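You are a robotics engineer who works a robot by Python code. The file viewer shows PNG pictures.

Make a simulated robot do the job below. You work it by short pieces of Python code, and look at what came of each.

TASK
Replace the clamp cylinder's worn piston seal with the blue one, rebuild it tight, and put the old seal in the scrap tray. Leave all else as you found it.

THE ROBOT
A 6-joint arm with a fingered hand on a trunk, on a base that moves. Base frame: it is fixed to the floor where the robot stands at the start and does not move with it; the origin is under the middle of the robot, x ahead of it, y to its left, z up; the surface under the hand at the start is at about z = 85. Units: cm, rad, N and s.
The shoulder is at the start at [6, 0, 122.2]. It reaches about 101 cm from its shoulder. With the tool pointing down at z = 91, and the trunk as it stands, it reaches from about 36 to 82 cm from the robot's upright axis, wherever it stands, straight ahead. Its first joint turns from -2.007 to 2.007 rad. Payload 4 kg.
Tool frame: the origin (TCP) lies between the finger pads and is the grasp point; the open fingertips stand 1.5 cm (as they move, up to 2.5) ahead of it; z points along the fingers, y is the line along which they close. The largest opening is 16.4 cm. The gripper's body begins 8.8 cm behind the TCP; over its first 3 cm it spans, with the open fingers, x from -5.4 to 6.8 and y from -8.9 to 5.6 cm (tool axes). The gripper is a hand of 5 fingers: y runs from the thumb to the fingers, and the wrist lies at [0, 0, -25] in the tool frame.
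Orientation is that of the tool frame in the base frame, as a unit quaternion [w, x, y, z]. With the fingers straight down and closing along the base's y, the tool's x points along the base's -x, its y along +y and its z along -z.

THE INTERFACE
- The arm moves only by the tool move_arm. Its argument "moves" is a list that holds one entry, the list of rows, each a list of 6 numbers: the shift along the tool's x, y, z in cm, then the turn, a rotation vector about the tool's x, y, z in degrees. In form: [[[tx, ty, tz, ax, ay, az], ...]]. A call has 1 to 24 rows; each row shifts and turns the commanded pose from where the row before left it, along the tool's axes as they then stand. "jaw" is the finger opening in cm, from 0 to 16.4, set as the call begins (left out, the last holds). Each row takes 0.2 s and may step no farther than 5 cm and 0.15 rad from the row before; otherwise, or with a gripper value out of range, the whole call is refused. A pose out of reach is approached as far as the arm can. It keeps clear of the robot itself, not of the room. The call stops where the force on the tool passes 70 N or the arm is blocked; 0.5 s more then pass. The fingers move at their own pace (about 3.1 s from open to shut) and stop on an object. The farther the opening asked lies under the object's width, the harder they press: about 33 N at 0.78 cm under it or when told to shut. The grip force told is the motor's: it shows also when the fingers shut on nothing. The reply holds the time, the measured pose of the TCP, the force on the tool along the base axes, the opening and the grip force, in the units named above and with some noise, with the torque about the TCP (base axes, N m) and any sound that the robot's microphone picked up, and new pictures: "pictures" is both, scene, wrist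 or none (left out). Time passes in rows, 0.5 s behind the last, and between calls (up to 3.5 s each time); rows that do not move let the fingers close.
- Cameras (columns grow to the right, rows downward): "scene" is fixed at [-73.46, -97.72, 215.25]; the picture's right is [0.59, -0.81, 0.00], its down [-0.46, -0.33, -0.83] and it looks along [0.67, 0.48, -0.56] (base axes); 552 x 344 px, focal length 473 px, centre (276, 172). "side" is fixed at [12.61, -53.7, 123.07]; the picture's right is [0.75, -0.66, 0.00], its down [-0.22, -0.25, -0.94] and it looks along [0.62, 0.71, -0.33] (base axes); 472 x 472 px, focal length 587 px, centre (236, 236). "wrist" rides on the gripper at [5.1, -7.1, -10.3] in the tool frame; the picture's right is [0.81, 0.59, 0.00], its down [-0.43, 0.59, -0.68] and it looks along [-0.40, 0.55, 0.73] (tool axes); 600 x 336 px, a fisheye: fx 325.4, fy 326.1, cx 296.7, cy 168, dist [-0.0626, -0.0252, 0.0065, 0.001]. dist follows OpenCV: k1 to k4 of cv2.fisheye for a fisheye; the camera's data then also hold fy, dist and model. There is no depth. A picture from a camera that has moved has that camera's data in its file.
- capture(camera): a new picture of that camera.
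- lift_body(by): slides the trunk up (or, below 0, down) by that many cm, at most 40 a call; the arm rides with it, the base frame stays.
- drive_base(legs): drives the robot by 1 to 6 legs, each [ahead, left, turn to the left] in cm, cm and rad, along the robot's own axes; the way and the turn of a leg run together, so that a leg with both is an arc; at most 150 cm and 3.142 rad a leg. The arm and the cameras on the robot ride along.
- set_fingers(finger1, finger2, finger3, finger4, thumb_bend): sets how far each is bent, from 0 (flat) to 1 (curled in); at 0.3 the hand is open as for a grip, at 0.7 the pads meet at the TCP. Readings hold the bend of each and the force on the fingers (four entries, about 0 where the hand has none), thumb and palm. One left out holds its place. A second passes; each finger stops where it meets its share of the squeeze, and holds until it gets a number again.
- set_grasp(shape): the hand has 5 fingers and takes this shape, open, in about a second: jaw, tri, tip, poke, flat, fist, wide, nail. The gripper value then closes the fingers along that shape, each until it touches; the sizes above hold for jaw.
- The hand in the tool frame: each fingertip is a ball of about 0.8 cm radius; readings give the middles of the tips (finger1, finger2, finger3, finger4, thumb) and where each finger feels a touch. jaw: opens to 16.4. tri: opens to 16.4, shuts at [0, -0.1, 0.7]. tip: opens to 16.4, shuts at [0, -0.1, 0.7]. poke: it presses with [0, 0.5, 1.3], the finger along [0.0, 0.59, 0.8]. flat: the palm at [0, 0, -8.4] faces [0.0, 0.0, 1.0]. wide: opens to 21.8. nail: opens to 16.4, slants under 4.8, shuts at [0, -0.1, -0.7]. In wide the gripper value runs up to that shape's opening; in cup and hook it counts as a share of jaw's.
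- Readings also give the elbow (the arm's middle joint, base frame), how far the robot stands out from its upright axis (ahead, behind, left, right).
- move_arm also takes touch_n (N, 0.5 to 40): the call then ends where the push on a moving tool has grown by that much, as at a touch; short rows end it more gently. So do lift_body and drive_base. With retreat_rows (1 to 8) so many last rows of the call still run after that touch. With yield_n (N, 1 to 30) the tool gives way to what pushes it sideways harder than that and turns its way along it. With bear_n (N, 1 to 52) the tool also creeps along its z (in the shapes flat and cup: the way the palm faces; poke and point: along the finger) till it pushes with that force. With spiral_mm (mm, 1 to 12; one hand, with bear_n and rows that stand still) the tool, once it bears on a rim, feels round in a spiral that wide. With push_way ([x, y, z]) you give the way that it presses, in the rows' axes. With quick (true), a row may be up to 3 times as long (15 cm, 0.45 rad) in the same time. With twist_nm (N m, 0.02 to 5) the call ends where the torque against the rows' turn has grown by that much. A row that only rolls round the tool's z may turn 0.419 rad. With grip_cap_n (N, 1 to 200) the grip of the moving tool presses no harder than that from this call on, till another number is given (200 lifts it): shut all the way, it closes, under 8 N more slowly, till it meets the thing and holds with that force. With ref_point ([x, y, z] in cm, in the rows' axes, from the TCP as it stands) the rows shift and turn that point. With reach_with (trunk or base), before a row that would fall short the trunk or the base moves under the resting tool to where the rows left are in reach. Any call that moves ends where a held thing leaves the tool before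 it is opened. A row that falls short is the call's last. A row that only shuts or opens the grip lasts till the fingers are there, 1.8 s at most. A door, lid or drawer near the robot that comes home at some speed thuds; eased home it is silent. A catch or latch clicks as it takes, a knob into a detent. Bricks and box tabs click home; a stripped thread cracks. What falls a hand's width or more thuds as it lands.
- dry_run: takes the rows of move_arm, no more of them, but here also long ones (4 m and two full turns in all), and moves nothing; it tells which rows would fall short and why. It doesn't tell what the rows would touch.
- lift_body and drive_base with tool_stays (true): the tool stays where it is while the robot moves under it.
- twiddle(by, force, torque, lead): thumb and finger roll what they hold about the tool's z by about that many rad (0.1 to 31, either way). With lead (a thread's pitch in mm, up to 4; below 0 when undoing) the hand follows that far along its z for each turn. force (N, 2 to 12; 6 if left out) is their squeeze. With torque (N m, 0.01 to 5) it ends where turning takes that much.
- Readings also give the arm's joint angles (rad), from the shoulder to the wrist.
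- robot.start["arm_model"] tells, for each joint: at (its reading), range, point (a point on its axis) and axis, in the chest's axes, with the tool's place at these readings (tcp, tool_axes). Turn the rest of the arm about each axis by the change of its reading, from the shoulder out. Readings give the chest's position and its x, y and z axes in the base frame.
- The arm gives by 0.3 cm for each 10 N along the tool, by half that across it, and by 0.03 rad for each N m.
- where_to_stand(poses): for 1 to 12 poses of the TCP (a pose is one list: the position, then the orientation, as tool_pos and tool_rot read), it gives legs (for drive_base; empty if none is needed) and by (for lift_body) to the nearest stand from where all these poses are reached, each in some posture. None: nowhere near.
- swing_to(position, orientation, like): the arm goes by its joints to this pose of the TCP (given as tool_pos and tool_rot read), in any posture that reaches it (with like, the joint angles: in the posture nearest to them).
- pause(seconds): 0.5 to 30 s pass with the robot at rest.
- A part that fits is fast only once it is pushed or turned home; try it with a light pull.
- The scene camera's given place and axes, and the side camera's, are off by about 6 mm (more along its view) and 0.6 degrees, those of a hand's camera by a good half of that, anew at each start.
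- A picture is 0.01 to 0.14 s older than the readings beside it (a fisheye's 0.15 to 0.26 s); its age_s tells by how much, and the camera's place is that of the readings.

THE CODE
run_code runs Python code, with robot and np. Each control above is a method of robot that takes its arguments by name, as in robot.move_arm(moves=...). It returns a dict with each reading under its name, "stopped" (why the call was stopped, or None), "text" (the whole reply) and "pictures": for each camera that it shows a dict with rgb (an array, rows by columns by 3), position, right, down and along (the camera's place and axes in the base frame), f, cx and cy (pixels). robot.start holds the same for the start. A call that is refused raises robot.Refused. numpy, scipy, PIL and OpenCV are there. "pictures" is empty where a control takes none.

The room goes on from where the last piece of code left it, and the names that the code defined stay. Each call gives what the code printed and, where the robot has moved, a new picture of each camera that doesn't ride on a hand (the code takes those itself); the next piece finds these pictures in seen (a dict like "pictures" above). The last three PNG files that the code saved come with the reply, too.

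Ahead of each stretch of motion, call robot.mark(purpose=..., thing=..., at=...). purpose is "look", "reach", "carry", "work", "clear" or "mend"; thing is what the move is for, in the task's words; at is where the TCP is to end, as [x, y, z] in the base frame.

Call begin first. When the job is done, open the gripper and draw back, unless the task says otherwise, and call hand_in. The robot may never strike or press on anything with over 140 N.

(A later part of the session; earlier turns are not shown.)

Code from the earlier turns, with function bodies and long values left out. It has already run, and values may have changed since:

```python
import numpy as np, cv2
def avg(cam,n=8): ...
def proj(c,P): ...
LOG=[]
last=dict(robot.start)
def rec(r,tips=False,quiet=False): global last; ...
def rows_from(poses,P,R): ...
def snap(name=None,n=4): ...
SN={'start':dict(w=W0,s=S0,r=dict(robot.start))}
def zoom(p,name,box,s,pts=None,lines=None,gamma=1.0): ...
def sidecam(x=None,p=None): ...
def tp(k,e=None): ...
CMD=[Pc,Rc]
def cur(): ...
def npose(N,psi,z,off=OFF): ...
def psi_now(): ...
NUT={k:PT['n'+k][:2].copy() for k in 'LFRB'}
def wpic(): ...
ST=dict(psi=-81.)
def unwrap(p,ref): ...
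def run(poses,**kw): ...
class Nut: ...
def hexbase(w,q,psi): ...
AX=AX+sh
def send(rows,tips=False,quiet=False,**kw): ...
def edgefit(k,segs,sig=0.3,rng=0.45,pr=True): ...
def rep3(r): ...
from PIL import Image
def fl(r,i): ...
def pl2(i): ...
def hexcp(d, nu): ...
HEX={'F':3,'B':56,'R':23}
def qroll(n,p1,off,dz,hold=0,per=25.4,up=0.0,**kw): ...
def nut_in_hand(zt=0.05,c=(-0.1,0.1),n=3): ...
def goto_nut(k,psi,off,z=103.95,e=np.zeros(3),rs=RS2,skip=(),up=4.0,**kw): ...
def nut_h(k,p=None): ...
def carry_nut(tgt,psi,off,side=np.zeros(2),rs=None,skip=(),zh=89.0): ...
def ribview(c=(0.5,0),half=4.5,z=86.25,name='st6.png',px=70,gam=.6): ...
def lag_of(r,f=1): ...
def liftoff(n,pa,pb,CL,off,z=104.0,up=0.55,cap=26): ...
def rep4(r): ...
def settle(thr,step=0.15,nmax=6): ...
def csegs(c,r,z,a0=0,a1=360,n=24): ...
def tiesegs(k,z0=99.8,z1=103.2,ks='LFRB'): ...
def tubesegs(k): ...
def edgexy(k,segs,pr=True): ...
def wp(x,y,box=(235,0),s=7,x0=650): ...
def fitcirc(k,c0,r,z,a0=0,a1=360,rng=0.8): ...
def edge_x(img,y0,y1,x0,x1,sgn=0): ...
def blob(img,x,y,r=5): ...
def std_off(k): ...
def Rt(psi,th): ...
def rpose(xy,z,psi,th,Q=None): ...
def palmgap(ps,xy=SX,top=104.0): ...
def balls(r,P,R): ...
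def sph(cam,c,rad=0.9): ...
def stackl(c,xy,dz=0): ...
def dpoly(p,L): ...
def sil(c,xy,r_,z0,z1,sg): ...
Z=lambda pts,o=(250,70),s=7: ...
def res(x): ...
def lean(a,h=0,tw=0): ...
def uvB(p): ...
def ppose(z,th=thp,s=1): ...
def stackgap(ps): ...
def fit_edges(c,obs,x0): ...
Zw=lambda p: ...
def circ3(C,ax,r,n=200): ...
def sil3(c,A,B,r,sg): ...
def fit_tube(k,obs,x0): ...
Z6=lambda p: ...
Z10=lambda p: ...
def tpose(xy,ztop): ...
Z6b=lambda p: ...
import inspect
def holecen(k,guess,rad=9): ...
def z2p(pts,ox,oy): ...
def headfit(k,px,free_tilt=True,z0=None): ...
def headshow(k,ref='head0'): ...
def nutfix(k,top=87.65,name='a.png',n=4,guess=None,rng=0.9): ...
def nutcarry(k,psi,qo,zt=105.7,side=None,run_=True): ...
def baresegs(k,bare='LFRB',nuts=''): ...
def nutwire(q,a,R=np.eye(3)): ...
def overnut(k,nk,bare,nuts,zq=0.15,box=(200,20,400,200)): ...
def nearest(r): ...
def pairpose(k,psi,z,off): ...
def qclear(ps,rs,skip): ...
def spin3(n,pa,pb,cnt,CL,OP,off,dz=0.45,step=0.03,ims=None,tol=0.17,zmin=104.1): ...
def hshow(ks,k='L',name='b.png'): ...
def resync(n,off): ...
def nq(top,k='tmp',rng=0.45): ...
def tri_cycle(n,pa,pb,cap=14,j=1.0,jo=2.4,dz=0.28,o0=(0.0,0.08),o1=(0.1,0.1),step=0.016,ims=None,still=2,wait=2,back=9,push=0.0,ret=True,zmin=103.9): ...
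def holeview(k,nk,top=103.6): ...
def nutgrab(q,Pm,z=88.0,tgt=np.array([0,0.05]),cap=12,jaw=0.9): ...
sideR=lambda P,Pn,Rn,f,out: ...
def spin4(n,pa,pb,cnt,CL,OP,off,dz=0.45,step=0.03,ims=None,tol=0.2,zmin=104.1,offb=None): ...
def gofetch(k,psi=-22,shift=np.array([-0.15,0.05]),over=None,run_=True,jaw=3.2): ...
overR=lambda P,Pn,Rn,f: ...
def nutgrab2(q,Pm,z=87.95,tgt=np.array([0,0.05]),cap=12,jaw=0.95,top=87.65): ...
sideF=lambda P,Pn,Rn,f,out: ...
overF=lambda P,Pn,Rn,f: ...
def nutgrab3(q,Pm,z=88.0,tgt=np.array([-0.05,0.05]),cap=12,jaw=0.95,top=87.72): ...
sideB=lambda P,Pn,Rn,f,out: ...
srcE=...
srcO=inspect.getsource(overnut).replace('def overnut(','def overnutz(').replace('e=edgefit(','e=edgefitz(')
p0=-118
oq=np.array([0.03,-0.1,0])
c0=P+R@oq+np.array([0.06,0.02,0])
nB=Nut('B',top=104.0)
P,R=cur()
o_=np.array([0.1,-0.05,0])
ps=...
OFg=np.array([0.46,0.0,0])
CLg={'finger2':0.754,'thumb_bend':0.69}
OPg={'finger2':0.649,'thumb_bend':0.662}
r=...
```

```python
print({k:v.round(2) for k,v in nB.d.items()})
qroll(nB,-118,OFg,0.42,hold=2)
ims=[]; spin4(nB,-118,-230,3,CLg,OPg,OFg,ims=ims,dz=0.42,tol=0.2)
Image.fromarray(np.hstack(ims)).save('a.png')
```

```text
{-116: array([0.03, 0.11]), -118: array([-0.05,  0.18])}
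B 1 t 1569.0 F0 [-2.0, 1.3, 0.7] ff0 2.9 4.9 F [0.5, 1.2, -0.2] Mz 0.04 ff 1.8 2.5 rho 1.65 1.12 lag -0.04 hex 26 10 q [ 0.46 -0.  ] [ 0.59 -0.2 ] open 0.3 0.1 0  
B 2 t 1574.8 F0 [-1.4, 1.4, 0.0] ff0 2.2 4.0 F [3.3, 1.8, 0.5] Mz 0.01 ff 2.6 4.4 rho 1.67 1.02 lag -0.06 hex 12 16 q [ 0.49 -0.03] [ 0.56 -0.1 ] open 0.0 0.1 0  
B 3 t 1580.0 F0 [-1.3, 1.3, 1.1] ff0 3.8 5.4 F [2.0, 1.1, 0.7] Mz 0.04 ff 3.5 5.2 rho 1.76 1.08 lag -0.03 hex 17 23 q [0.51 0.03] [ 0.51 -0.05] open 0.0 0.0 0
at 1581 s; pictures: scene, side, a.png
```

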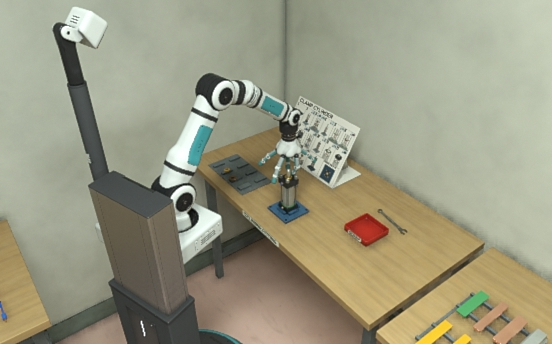

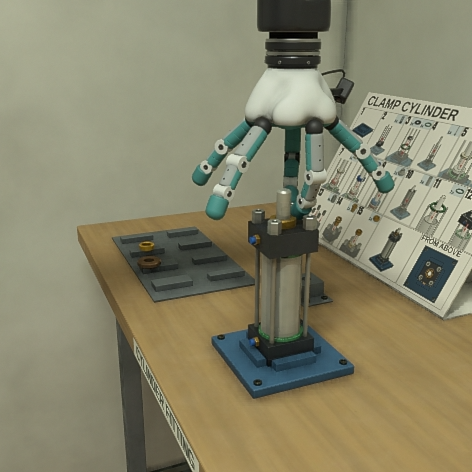

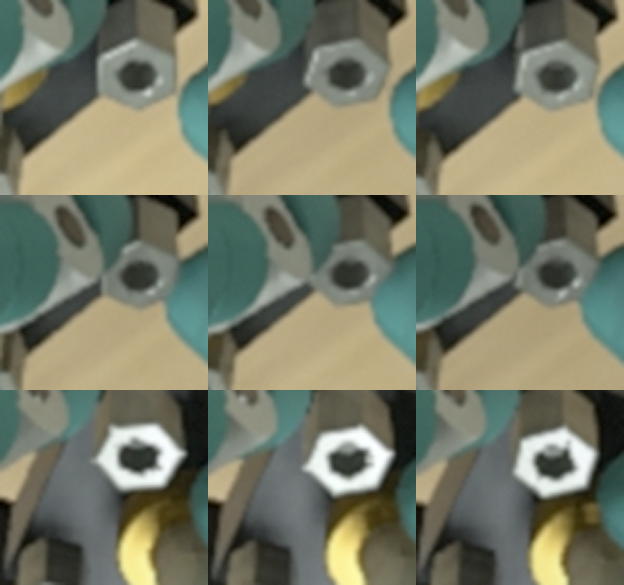

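```python
qroll(nB,-118,OFg,0.42,hold=1,grip_cap_n=22)
ims=[]; spin4(nB,-118,-230,8,CLg,OPg,OFg,ims=ims,dz=0.42,zmin=104.12,tol=0.22)
Image.fromarray(np.hstack(ims)).save('a.png')
```

```text
B 4 t 1585.3 F0 [0.1, 1.3, 0.2] ff0 6.4 5.9 F [1.5, 0.4, -0.2] Mz 0.01 ff 4.2 5.9 rho 1.61 0.91 lag -0.03 hex 24 0 q [0.54 0.13] [ 0.56 -0.05] open 0.0 0.0 0  
B 5 t 1590.5 F0 [0.7, 0.8, -0.5] ff0 4.6 4.2 F [1.8, -0.1, 0.0] Mz 0.04 ff 4.7 4.3 rho 1.62 0.98 lag 0.02 hex 1 10 q [0.46 0.05] [0.59 0.03] open 0.0 0.1 0  
B 6 t 1595.3 F0 [-1.5, 1.9, 0.3] ff0 6.7 8.3 F [2.2, 1.8, 2.0] Mz 0.01 ff 6.7 8.6 rho 1.58 0.92 lag 0.16 hex 13 9 q [ 0.46 -0.08] [ 0.36 -0.  ] open 0.2 0.1 None  
B 7 t 1601.5 F0 [0.1, 0.5, -0.7] ff0 5.6 5.5 F [2.6, -0.1, 1.6] Mz -0.01 ff 5.7 6.4 rho 1.58 1.01 lag 0.14 hex 10 7 q [0.46 0.08] [0.49 0.  ] open 1.8 0.3 [0.37, -0.58, 0.44]  
B 8 t 1607.3 F0 [-1.0, 2.0, 0.2] ff0 6.3 6.9 F [2.1, 0.4, -0.5] Mz 0.03 ff 5.2 6.7 rho 1.50 1.03 lag 0.04 hex 12 13 q [0.44 0.1 ] [ 0.46 -0.05] open 0.3 0.0 0  
B 9 t 1612.5 F0 [-0.1, 0.7, -0.1] ff0 5.4 5.4 F [0.5, -1.7, -0.2] Mz 0.03 ff 6.0 4.4 rho 1.60 0.96 lag 0.00 hex 15 10 q [ 0.44 -0.05] [ 0.53 -0.02] open 2.5 0.3 None  
B 10 t 1618.7 F0 [-0.8, 1.1, 0.4] ff0 6.8 8.0 F [2.2, 0.1, 0.8] Mz 0.03 ff 6.8 7.3 rho 1.52 1.00 lag 0.12 hex 11 9 q [ 0.49 -0.03] [ 0.43 -0.05] open 1.7 0.1 None  
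B 11 t 1624.7 F0 [2.7, 0.6, -0.2] ff0 4.1 2.0 F [1.8, 1.9, 1.9] Mz 0.0 ff 5.8 7.5 rho 1.77 0.96 lag -0.04 hex 13 13 q [ 0.48 -0.  ] [ 0.53 -0.02] open 0.2 0.1 0
at 1626 s; pictures: scene, side, a.png
```

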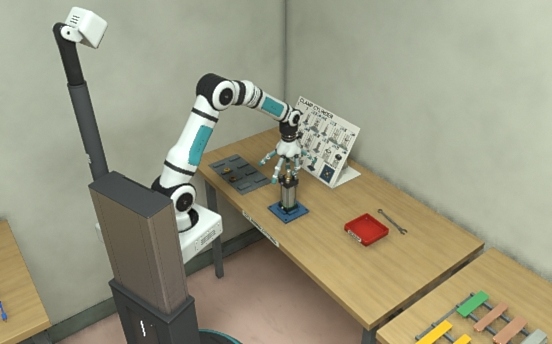

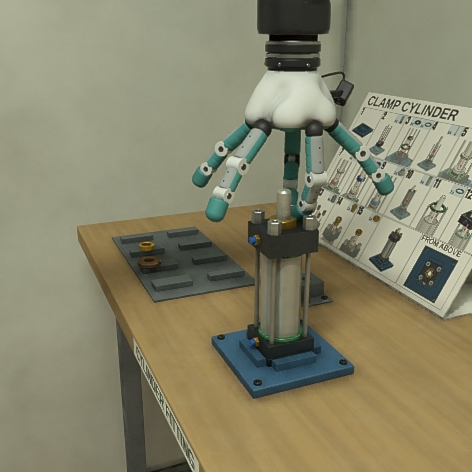

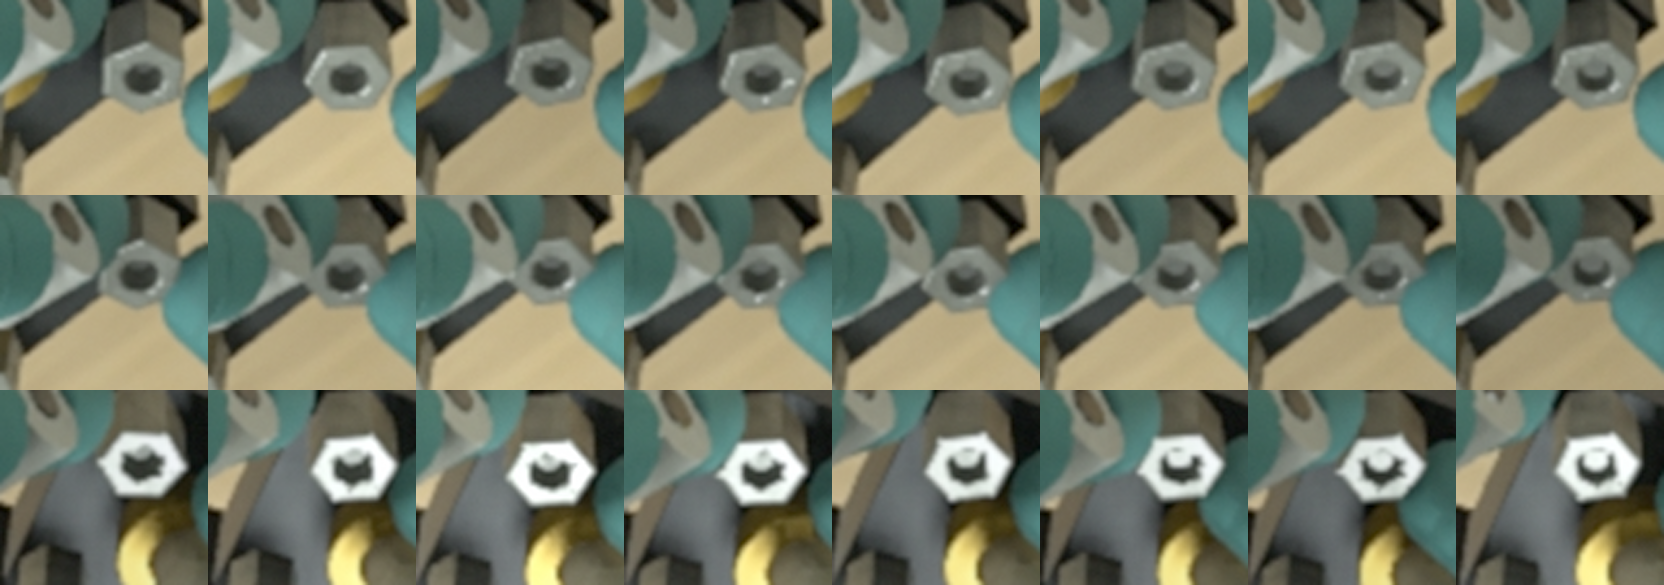

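```python
nB.d={-120:nB.d[-118].copy(),-229:nB.d[-230].copy()}
ims=[]
for i in range(5):
    s4=spin4(nB,-120,-229,1,CLg,OPg,OFg,ims=ims,dz=0.40,zmin=104.08,tol=0.22,step=0.025)
    if s4=='stop' or fl(LOG[-2],1)[1]<-0.22: break
Image.fromarray(np.hstack(ims)).save('a.png'); d=snap('nB6',6)
```

```text
B 12 t 1629.9 F0 [-0.8, 1.8, -0.2] ff0 6.3 6.4 F [1.8, -2.5, 0.0] Mz 0.01 ff 3.7 1.1 rho 1.45 1.19 lag -0.19 hex 15 26 q [ 0.43 -0.  ] [0.46 0.  ] open 0.1 0.0 0  
resync [-0.03 -0.14] sc 6.5 zb -0.01
B 13 t 1635.3 F0 [0.2, 1.0, 1.9] ff0 6.4 6.7 F [1.6, -2.3, 0.9] Mz 0.05 ff 3.2 1.8 rho 1.34 1.12 lag -0.13 hex 25 None q [ 0.56 -0.03] None open 0.1 0.0 0 stopped in row 5: the held thing left the tool; th 
B 14 t 1640.8 F0 [0.4, 0.9, 0.5] ff0 6.0 6.1 F [1.3, -1.6, 1.4] Mz 0.0 ff 4.0 2.4 rho 1.22 0.90 lag -0.21 hex 59 57 q [0.43 0.1 ] [0.43 0.  ] open 0.1 0.0 0  
B 15 t 1645.9 F0 [-0.1, 1.5, 0.4] ff0 6.3 6.2 F [0.2, -2.4, 0.7] Mz 0.04 ff 2.7 0.0 rho 1.02 1.25 lag -0.23 hex 1 57 q [ 0.48 -0.05] [0.43 0.05] open 0.0 0.0 0
at 1647 s; pictures: scene, side, a.png
```

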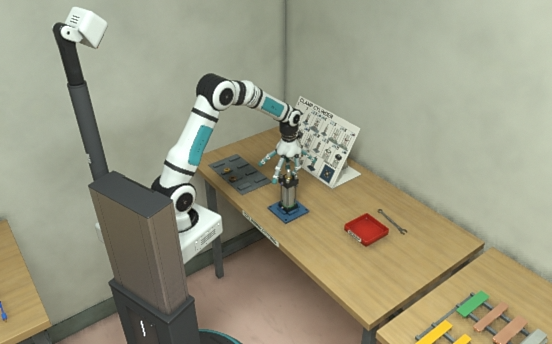

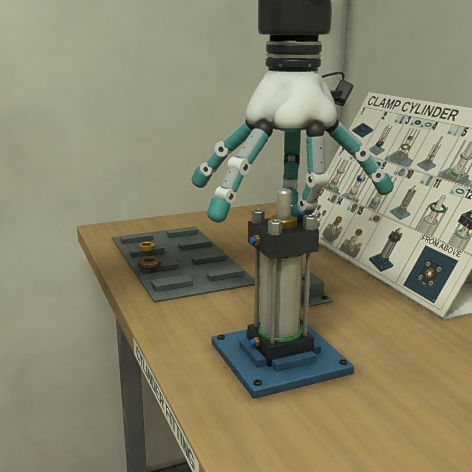

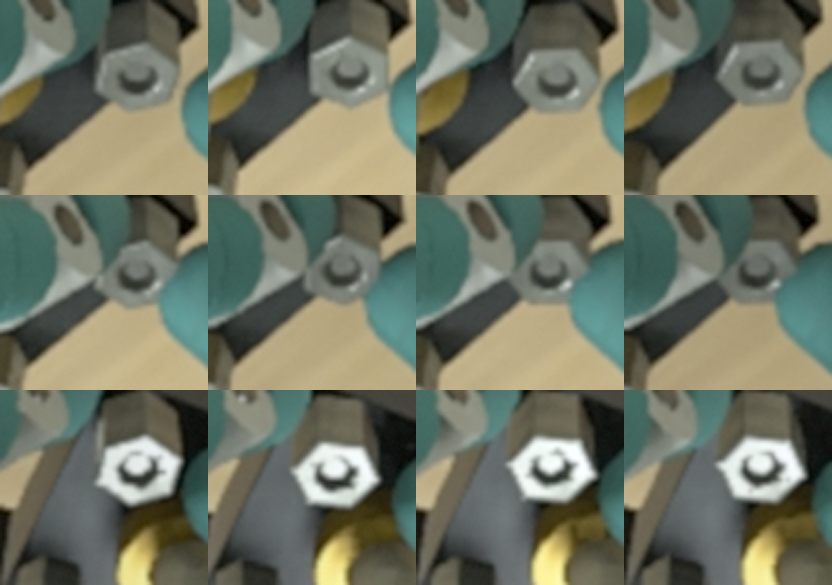

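```python
def tlook(n,o0,gain=0.7,k='tmp'):
    d=snap(k,3); w=d['w']; q=n.look(np.r_[o0,0],gain,None,w)
    h=None if q is None else hexbase(w,np.r_[q,CMD[0][2]+n.zb-n.top],ST['psi'])
    return q,(None if h is None else float(h[0])),w
def tight(n,pa,pb,j=0.9,cap=22,zg=103.85,z1=103.67,z2=103.6,o0=(0.0,0.15),o1=(0.3,0.15),jo=2.85,ims=None,ret=True):
    O0=np.r_[o0,0]; O1=np.r_[o1,0]; c=n.at(pa); zb=n.zb; P0,R0=cur(); k=int(np.ceil(abs(pb-pa)/25.4))
    ps=[npose(c,pa,zg-zb,O0)]*3+[npose(c,pa,z1-zb,O0)]+[npose(c,pa+(pb-pa)*(i+1)/k,z1-zb+(z2-z1)*(i+1)/k,O0+(O1-O0)*(i+1)/k) for i in range(k)]
    r=send(rows_from(ps,P0,R0),jaw=j,grip_cap_n=cap,quiet=True,quick=True); n.cnt=getattr(n,'cnt',0)+1
    ST['psi']=float(pb) if not r['stopped'] else unwrap(psi_now(),pb); w1=wpic(); p0=ST['psi']; P0,R0=cur(); pm=min(p0+24,pa)
    ps=[npose(c,(p0+pm)/2,P0[2]+0.1,(O0+O1)/2),npose(c,pm,zg-zb,O0)]+[npose(c,pm,zg-zb,O0)]*2
    k=int(np.ceil((pa-pm)/24)); ps+=[npose(c,pm+(pa-pm)*(i+1)/k,zg-zb,O0) for i in range(k)]; ps+=[ps[-1]]
    r2=send(rows_from(ps,P0,R0),jaw=jo,quiet=True,quick=True); ST['psi']=float(pa) if not r2['stopped'] else unwrap(psi_now(),pa)
    if r['stopped'] or r2['stopped']: n.keep=(pa,); resync(n,O0)
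    q,h,w=tlook(n,o0); g=None if h is None or getattr(n,'h',None) is None else (n.h-h+10)%60-10; n.h=h
    if ims is not None: ims.append(np.vstack([zoom(x,None,(245,95,345,190),2.6,gamma=.7) for x in (w1,w)]))
    print(n.k,n.cnt,'t',r['time_s'],'w',r['grip_width'],'F',r['force'],'Mz',r['moment'][2],'ff',[r['finger forces'][i] for i in(1,2,4)],'lag %.2f %.2f'%(fl(r,1)[1],fl(r,2)[1]),'rho %.2f %.2f %.2f'%tuple(fl(r,i)[0] for i in(1,2,4)),'hex',None if h is None else round(h),'gain',None if g is None else round(g),'q',None if q is None else q.round(2),'open',[r2['finger forces'][i] for i in(1,2,4)],(r['stopped'] or '')[:45],(r2['stopped'] or '')[:45],r.get('heard') or '',r2.get('heard') or '')
    if r2['stopped'] or r['grip_width']<0.7 or np.hypot(*r['force'][:2])>7 or q is None or r.get('heard'): return 'stop'
    return g
robot.mark(purpose='work',thing='back tie-rod nut, tightening',at=[60.9,-8.5,103.7])
nB.top=103.6; nB.cnt=0; nB.d={-114:nB.d[-120].copy()}; O0=np.array([0,0.15,0]); P,R=cur(); c=nB.at(-114)
ps=[npose(c,-229+(109)*(i+1)/5,104.15-nB.zb,OFg+(O0-OFg)*(i+1)/5) for i in range(5)]+[npose(c,-120,104.1-nB.zb,O0)]*5+[npose(c,-114,103.85-nB.zb,O0)]*2
r=send(rows_from(ps,P,R),jaw=2.85,quiet=True,quick=True); ST['psi']=-114.; rep3(r)
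q,nB.h,w=tlook(nB,O0[:2]); print(q,nB.h,nB.zb); zoom(w,'a.png',(220,60,380,220),5,gamma=.75)
```

```text
t 1649.7 w 2.97 F [0.5, -0.8, 1.3] Mz 0.01 ff [0.0, 0.0, 0.1] lag [0, 1] rho [2.23 2.27 2.18] z [0.53 0.72 0.64]  
[0.08 0.15] 57.26734924316406 -0.02957056946404307
at 1650 s; pictures: scene, side, a.png
```

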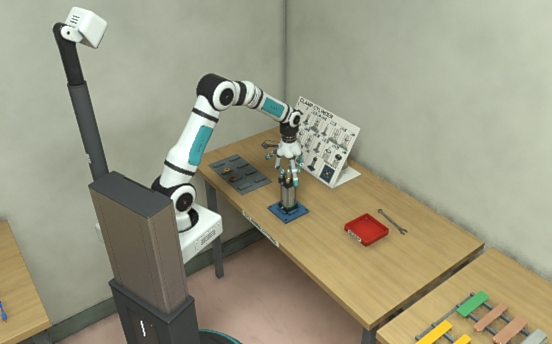

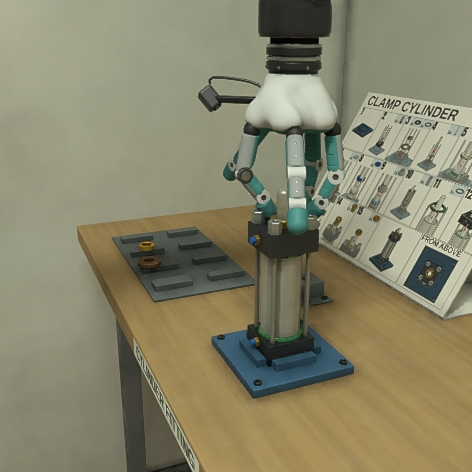

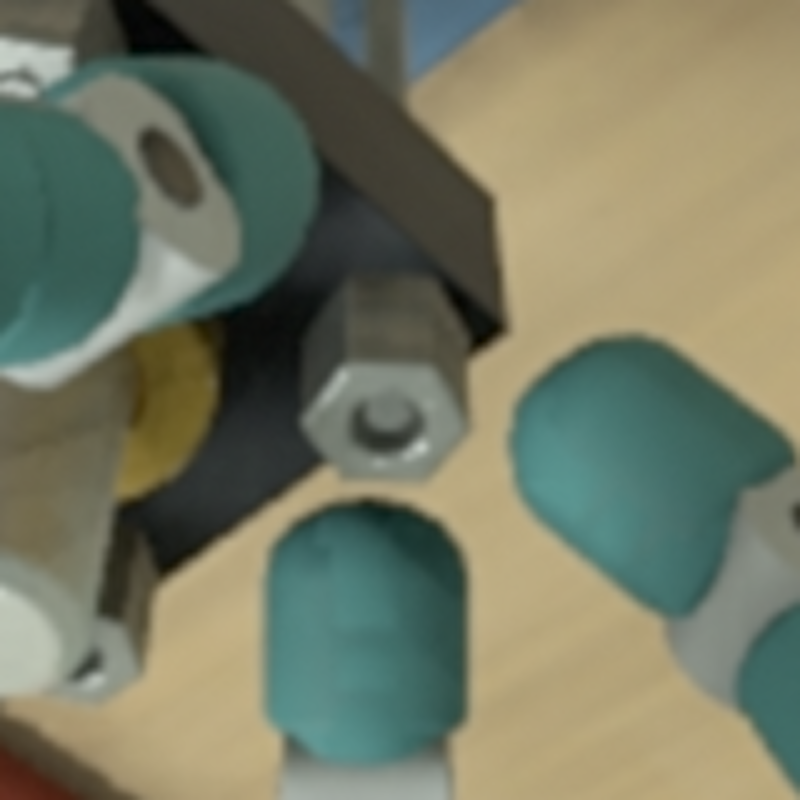

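```python
ims=[]
for i in range(4):
    g=tight(nB,-114,-184,ims=ims)
    if g=='stop' or (g is not None and g<5): break
Image.fromarray(np.hstack(ims)).save('a.png')
```

```text
B 1 t 1652.2 w 1.56 F [2.3, -1.1, 0.2] Mz 0.14 ff [10.3, 14.0, 17.2] lag -0.32 -0.59 rho 1.05 1.40 1.05 hex 38 gain 19 q [-0.1   0.05] open [0.0, 0.0, 0.0]    
B 2 t 1656.1 w 1.58 F [0.5, -0.1, 0.2] Mz 0.0 ff [0.1, 0.0, 0.0] lag 0.23 0.40 rho 0.57 0.61 0.23 hex 37 gain 1 q [-0.15  0.28] open [0.0, 0.1, 0.3]
at 1658 s; pictures: scene, side, a.png
```

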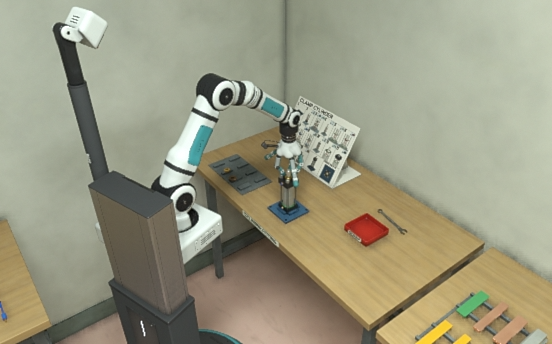

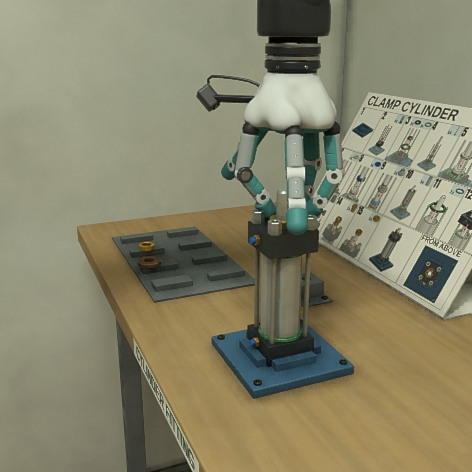

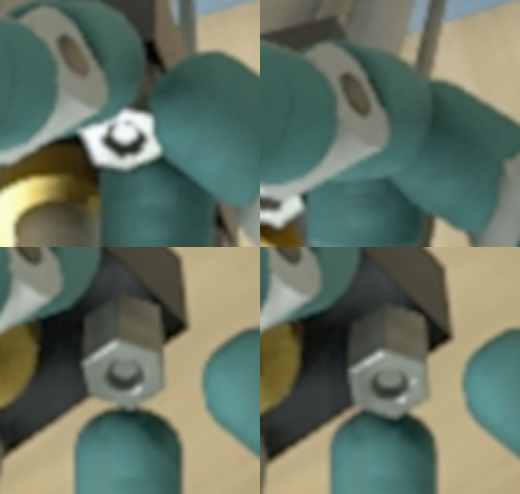

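```python
print(HEX)
for i in range(152,345):
    r=LOG[i]
    if r['grasp_force']>12: print(nearest(r),end=' '); pl2(i)
d=snap('tB1',4); Image.fromarray(np.hstack([zoom(SN[k]['s'],None,(205,150,345,390),4,gamma=.8) for k in ('start','tB1')])).save('a.png')
```

```text
{'F': 37, 'B': 60, 'R': 13}
B 160 237 P 60.99 -8.42 104.12 ps -114 F -2 -1 -1 Mz -0.04 g 14 (0.89 0.45 0.47|7) (0.50 0.26 0.41|0) (0.54 -0.04 0.66|16)
B 167 253 P 60.83 -8.29 103.75 ps -103 F -2 -2 0 Mz -0.07 g 14 (1.38 0.09 0.69|10) (1.28 0.35 0.60|10) (1.09 -0.04 0.63|14)
B 170 258 P 60.83 -8.25 104.15 ps -153 F 1 -0 5 Mz 0.00 g 28 (0.66 -0.10 0.59|0) (-0.06 -0.01 0.14|0) (0.49 0.03 0.45|0)
B 171 260 P 60.83 -8.34 103.90 ps -113 F -1 -4 5 Mz -0.13 g 28 (0.52 0.86 0.60|0) (-1.96 -0.53 -0.62|0) (-0.64 -0.00 -0.14|7)
B 187 282 P 60.86 -8.15 103.78 ps 141 F 2 0 -0 Mz -0.02 g 13 (1.43 0.20 0.44|12) (11.54 -0.03 -0.77|0) (0.98 -0.01 0.68|13)
F 197 298 P 55.74 -11.03 104.02 ps 168 F -3 0 3 Mz -0.02 g 14 (1.39 0.02 0.89|7) (1.60 -0.03 0.93|6) (0.89 -0.02 0.68|10)
F 198 299 P 55.60 -10.90 104.06 ps -166 F 2 1 2 Mz -0.12 g 15 (1.35 0.36 0.79|8) (1.63 0.10 0.91|6) (0.76 -0.05 0.68|12)
F 202 304 P 55.52 -11.29 103.90 ps 175 F -1 1 4 Mz -0.04 g 14 (1.25 -0.08 0.88|7) (1.23 -0.03 0.80|6) (1.33 -0.05 0.63|8)
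F 215 334 P 55.63 -11.62 103.93 ps 177 F -2 -3 1 Mz 0.05 g 16 (0.48 -0.27 0.18|10) (0.54 -0.19 0.21|8) (1.41 0.00 0.57|9)
F 221 342 P 55.49 -11.22 103.66 ps -135 F -3 -2 3 Mz -0.07 g 15 (1.06 0.16 0.61|8) (0.65 0.17 0.50|7) (0.88 -0.04 0.59|10)
R 269 424 P 59.59 -12.42 103.86 ps -102 F -0 2 2 Mz 0.00 g 20 (0.74 -0.10 0.65|7) (1.06 -0.07 0.63|9) (0.66 0.04 0.62|14)
R 270 425 P 59.45 -12.50 103.81 ps -55 F -1 3 1 Mz -0.16 g 22 (0.51 -0.04 0.53|10) (1.15 0.82 0.61|19) (0.54 -0.03 0.47|26)
R 286 445 P 59.55 -12.34 103.94 ps -100 F 0 1 -0 Mz -0.04 g 18 (1.16 0.05 0.44|7) (1.43 -0.01 0.59|9) (1.12 -0.01 0.39|12)
R 287 445 P 59.53 -12.32 103.94 ps -100 F 1 1 -1 Mz -0.02 g 23 (1.16 0.05 0.44|10) (1.43 -0.01 0.59|13) (0.99 -0.02 0.37|18)
R 288 446 P 59.39 -12.35 103.97 ps -78 F -1 -1 2 Mz -0.09 g 26 (1.24 0.30 0.51|13) (1.28 0.28 0.63|14) (0.99 -0.02 0.37|22)
R 289 447 P 59.59 -12.38 104.42 ps -55 F 1 -2 8 Mz -0.10 g 33 (0.83 0.30 0.26|17) (0.91 0.49 0.35|20) (0.75 -0.01 0.17|32)
R 291 450 P 59.50 -12.31 103.80 ps -103 F 2 0 0 Mz 0.01 g 12 (1.19 0.08 0.53|9) (1.37 -0.03 0.61|10) (1.08 -0.02 0.35|13)
R 292 451 P 59.67 -12.39 103.72 ps -80 F 0 -1 4 Mz -0.01 g 18 (1.23 0.16 0.49|9) (1.29 0.20 0.54|7) (1.21 0.04 0.55|11)
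R 293 452 P 59.52 -12.35 103.69 ps -58 F 2 -3 4 Mz -0.13 g 19 (1.17 0.36 0.50|13) (1.18 0.34 0.50|11) (1.10 -0.08 0.59|16)
R 294 453 P 59.47 -12.40 103.72 ps -40 F 2 -2 4 Mz -0.26 g 15 (1.19 0.06 0.50|17) (1.22 0.47 0.45|13) (1.10 -0.08 0.59|14)
R 296 458 P 59.29 -12.31 103.65 ps -42 F -2 2 4 Mz -0.11 g 28 (1.05 0.23 0.42|15) (1.40 0.23 0.55|15) (1.02 0.03 0.33|26)
R 299 463 P 59.48 -12.55 103.53 ps -79 F 2 -3 3 Mz -0.03 g 28 (1.32 0.28 0.31|14) (1.26 0.24 0.42|13) (0.98 -0.06 0.29|20)
F 302 470 P 55.57 -10.92 103.84 ps -146 F -2 -1 1 Mz 0.01 g 22 (1.29 0.17 0.40|11) (1.22 0.21 0.41|10) (1.06 0.00 0.28|15)
F 305 474 P 55.51 -11.04 103.93 ps 170 F -0 -1 0 Mz 0.01 g 14 (1.30 -0.12 0.48|6) (1.27 0.14 0.53|8) (0.97 0.05 0.29|9)
F 306 475 P 55.77 -11.01 103.73 ps 170 F -0 0 -2 Mz -0.04 g 20 (1.30 -0.12 0.48|8) (1.27 0.14 0.53|9) (1.06 -0.07 0.28|10)
F 307 476 P 55.63 -11.11 104.19 ps -145 F -2 -1 -2 Mz -0.05 g 20 (1.37 0.13 0.51|10) (1.06 0.12 0.39|8) (0.98 -0.05 0.27|12)
F 310 480 P 55.64 -11.02 103.85 ps 167 F 1 -2 -0 Mz 0.02 g 20 (1.34 -0.10 0.53|9) (1.25 0.17 0.44|9) (1.07 -0.04 0.28|12)
F 311 481 P 55.74 -11.00 103.75 ps -165 F 1 -2 0 Mz -0.11 g 20 (1.30 0.27 0.52|8) (1.46 0.51 0.46|13) (1.07 -0.04 0.28|15)
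F 313 485 P 55.59 -11.19 103.79 ps -165 F 1 -1 0 Mz 0.00 g 15 (1.42 0.09 0.46|7) (1.26 0.02 0.57|9) (1.11 -0.08 0.47|11)
F 314 486 P 55.57 -11.17 103.79 ps 170 F -1 -0 -0 Mz 0.03 g 16 (1.28 -0.25 0.53|6) (1.35 -0.23 0.59|8) (1.08 -0.02 0.42|10)
F 316 490 P 55.54 -10.53 103.69 ps -133 F 2 -1 2 Mz -0.07 g 21 (0.78 0.46 0.32|0) (1.20 0.72 0.47|0) (0.49 0.03 0.14|0)
F 320 498 P 55.49 -10.92 103.69 ps -122 F -2 -3 4 Mz -0.29 g 15 (1.14 0.43 0.49|26) (1.16 0.79 0.49|13) (0.93 0.00 0.40|14)
F 325 508 P 55.62 -10.86 103.65 ps -126 F -2 -3 6 Mz -0.18 g 22 (1.24 0.15 0.37|22) (1.40 0.36 0.49|15) (1.00 -0.02 0.33|17)
F 327 512 P 55.71 -10.85 103.76 ps -158 F -2 -3 2 Mz -0.02 g 16 (1.09 -0.01 0.46|7) (1.27 0.13 0.49|9) (0.81 0.01 0.28|10)
R 330 519 P 59.22 -12.43 103.63 ps -32 F 2 -0 3 Mz -0.18 g 22 (1.21 0.53 0.43|21) (1.36 0.25 0.48|10) (1.13 -0.01 0.45|17)
R 332 524 P 59.51 -12.32 103.64 ps -58 F 1 -3 2 Mz -0.06 g 22 (1.22 0.27 0.50|12) (1.37 0.24 0.47|12) (1.10 -0.01 0.43|18)
R 335 529 P 59.36 -12.30 103.58 ps -46 F 2 -0 2 Mz -0.06 g 12 (0.92 0.18 0.48|8) (1.25 0.04 0.51|6) (0.90 -0.03 0.42|9)
B 338 535 P 61.06 -8.66 103.72 ps 58 F 1 3 2 Mz -0.11 g 22 (1.29 0.59 0.35|14) (1.07 0.51 0.40|10) (0.94 0.05 0.26|18)
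B 340 539 P 61.04 -8.70 103.76 ps 59 F 1 2 2 Mz -0.05 g 22 (1.35 0.09 0.48|15) (0.84 0.25 0.27|9) (0.92 -0.02 0.30|14)
B 343 544 P 61.07 -8.56 103.73 ps 52 F -0 3 4 Mz -0.08 g 21 (1.28 0.25 0.63|14) (1.04 0.09 0.41|8) (1.15 0.05 0.40|13)
at 1658 s; pictures: a.png
```

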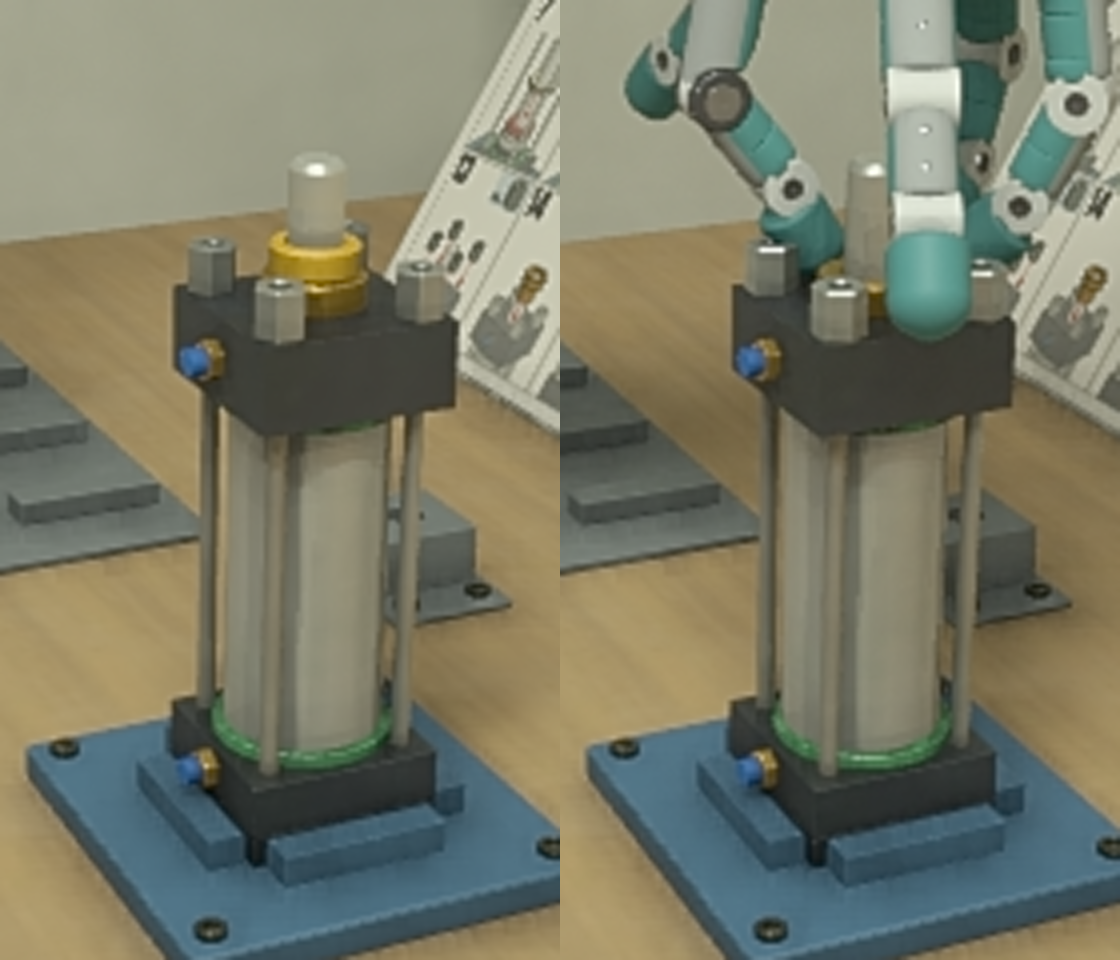

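```python
import inspect
print(ST, vars(nB))
print(cur() if callable(cur) else cur)
```

```text
{'psi': -114.0} {'k': 'B', 'xy': array([60.89, -8.47]), 'top': 103.6, 'd': {-114: array([ 0.07, -0.02])}, 'zb': np.float64(0.024911933080986843), 'keep': (-120, -229), 'cnt': 2, 'h': 36.907989501953125}
(array([ 60.79,  -8.3 , 103.85]), array([[ 0.41,  0.91, -0.  ],
       [ 0.91, -0.41, -0.  ],
       [ 0.  ,  0.  , -1.  ]]))
at 1658 s; pictures: none, as the robot has not moved
```

```python
d=snap('c0',4)
a=zoom(d['w'],None,(150,20,450,260),3,gamma=.7)
u=proj(sidecam(),np.r_[AX,101])[0].astype(int)
b=zoom(d['s'],None,(u[0]-90,u[1]-90,u[0]+90,u[1]+90),4,gamma=.7)
Image.fromarray(np.hstack([a,b])).save('a.png')
print(last['text'])
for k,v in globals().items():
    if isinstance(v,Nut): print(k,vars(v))
```

```text
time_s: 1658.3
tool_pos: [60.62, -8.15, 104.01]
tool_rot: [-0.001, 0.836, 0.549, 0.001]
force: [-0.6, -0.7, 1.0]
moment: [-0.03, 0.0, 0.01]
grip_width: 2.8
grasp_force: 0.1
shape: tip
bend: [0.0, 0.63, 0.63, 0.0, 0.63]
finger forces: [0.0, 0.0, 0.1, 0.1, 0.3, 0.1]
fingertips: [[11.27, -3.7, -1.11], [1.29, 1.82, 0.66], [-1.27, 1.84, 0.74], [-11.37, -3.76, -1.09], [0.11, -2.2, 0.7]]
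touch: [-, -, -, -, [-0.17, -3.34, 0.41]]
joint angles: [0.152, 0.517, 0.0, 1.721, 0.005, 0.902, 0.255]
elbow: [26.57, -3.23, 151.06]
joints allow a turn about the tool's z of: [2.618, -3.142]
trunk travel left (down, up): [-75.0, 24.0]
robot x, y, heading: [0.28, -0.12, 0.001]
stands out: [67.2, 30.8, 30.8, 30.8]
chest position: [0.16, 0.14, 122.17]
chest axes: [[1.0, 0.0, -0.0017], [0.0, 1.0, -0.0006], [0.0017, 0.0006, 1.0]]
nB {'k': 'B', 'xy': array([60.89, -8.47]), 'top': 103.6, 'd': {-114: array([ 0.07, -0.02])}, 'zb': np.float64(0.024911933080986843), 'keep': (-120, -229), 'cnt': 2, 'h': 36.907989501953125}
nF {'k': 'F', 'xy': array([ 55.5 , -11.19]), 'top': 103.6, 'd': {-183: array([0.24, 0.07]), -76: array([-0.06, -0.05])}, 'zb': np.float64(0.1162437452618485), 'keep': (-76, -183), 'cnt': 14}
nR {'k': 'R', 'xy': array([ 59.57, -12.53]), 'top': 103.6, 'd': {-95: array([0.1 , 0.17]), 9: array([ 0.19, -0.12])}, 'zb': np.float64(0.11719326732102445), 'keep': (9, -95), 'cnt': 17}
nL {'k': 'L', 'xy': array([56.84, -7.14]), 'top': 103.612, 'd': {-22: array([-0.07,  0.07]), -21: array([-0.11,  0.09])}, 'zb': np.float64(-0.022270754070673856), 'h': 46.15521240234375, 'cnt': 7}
at 1658 s; pictures: a.png
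```

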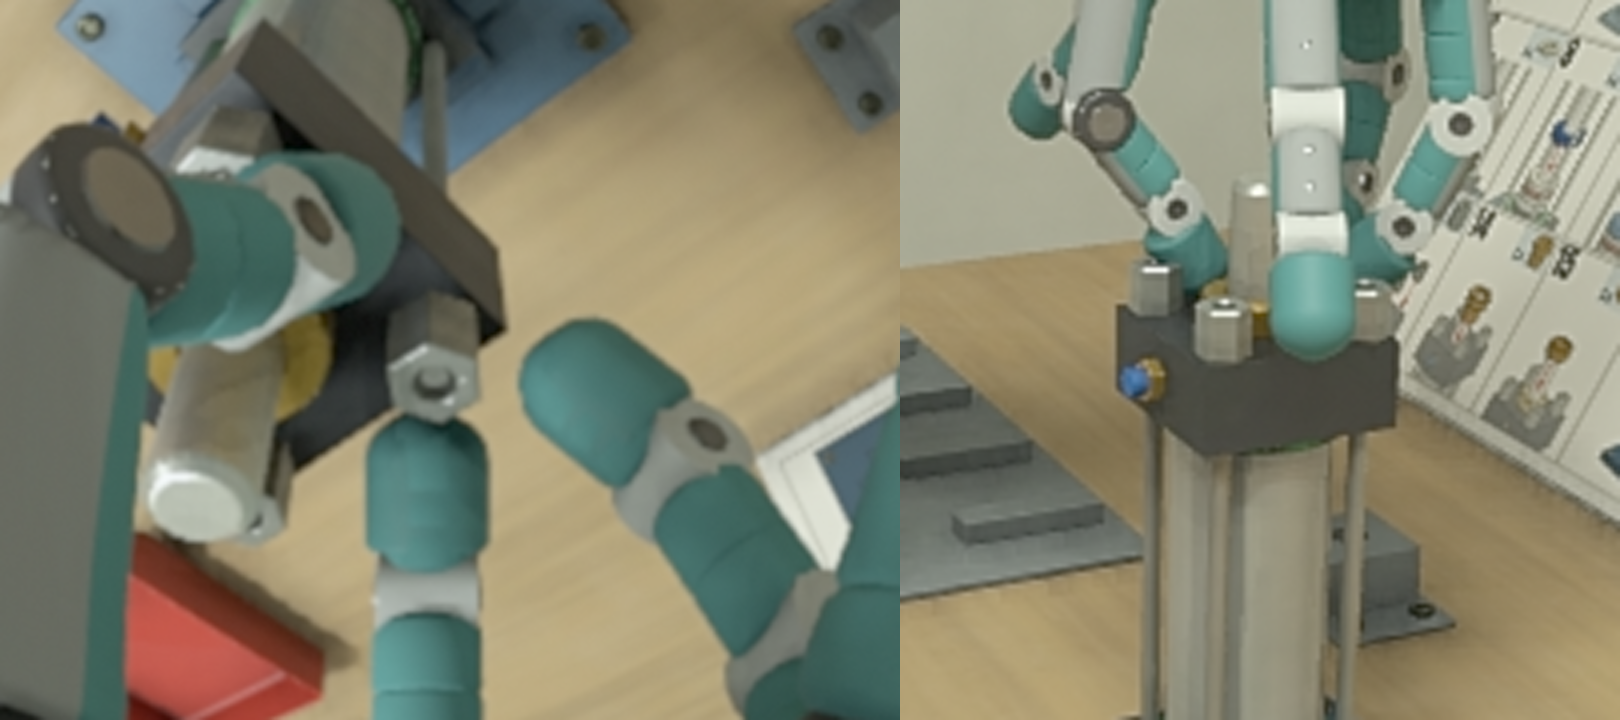

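```python
s=avg('side',8); sc=avg('scene',8)
zoom(s,'a.png',(0,0,472,472),3,gamma=.8)
zoom(sc,'b.png',(150,30,480,260),5,gamma=.8)
print([k for k in SN][:80])
```

```text
['start', 'h1', 'nL1', 'nL2', 'nL3', 'nL3b', 'nL4', 'nL5', 'nL6', 'a0', 'a1', 'a2', 'a3', 'b0', 'b1', 'b2', 'b3', 'b4', 'c0', 'c1', 'c2', 'c3', 'c4', 'c5', 'd0', 'd1', 'd2', 'd3', 'g0', 'g1', 'g2', 'g3', 'g4', 'g5', 'g6', 'g7', 'g8', 'g9', 'w0', 'w1', 'w2', 'e0', 'e1', 'e2', 'n0', 'B1', 'B2', 'B3', 'B4', 'B5', 'B6', 'T0', 'T1', 'F0', 'tF0', 'tF1', 'tF2', 'tF3', 'tF4', 'tF5', 'tF6', 'tF7', 'tF8', 'tF9', 'tF10', 'tF11', 'tF12', 'tB0', 'tB1', 'tB2', 'R0', 'R1', 'R2', 'R3', 'R4', 'R5', 'R6', 'R7', 'R8', 'R9']
at 1658 s; pictures: a.png, b.png
```

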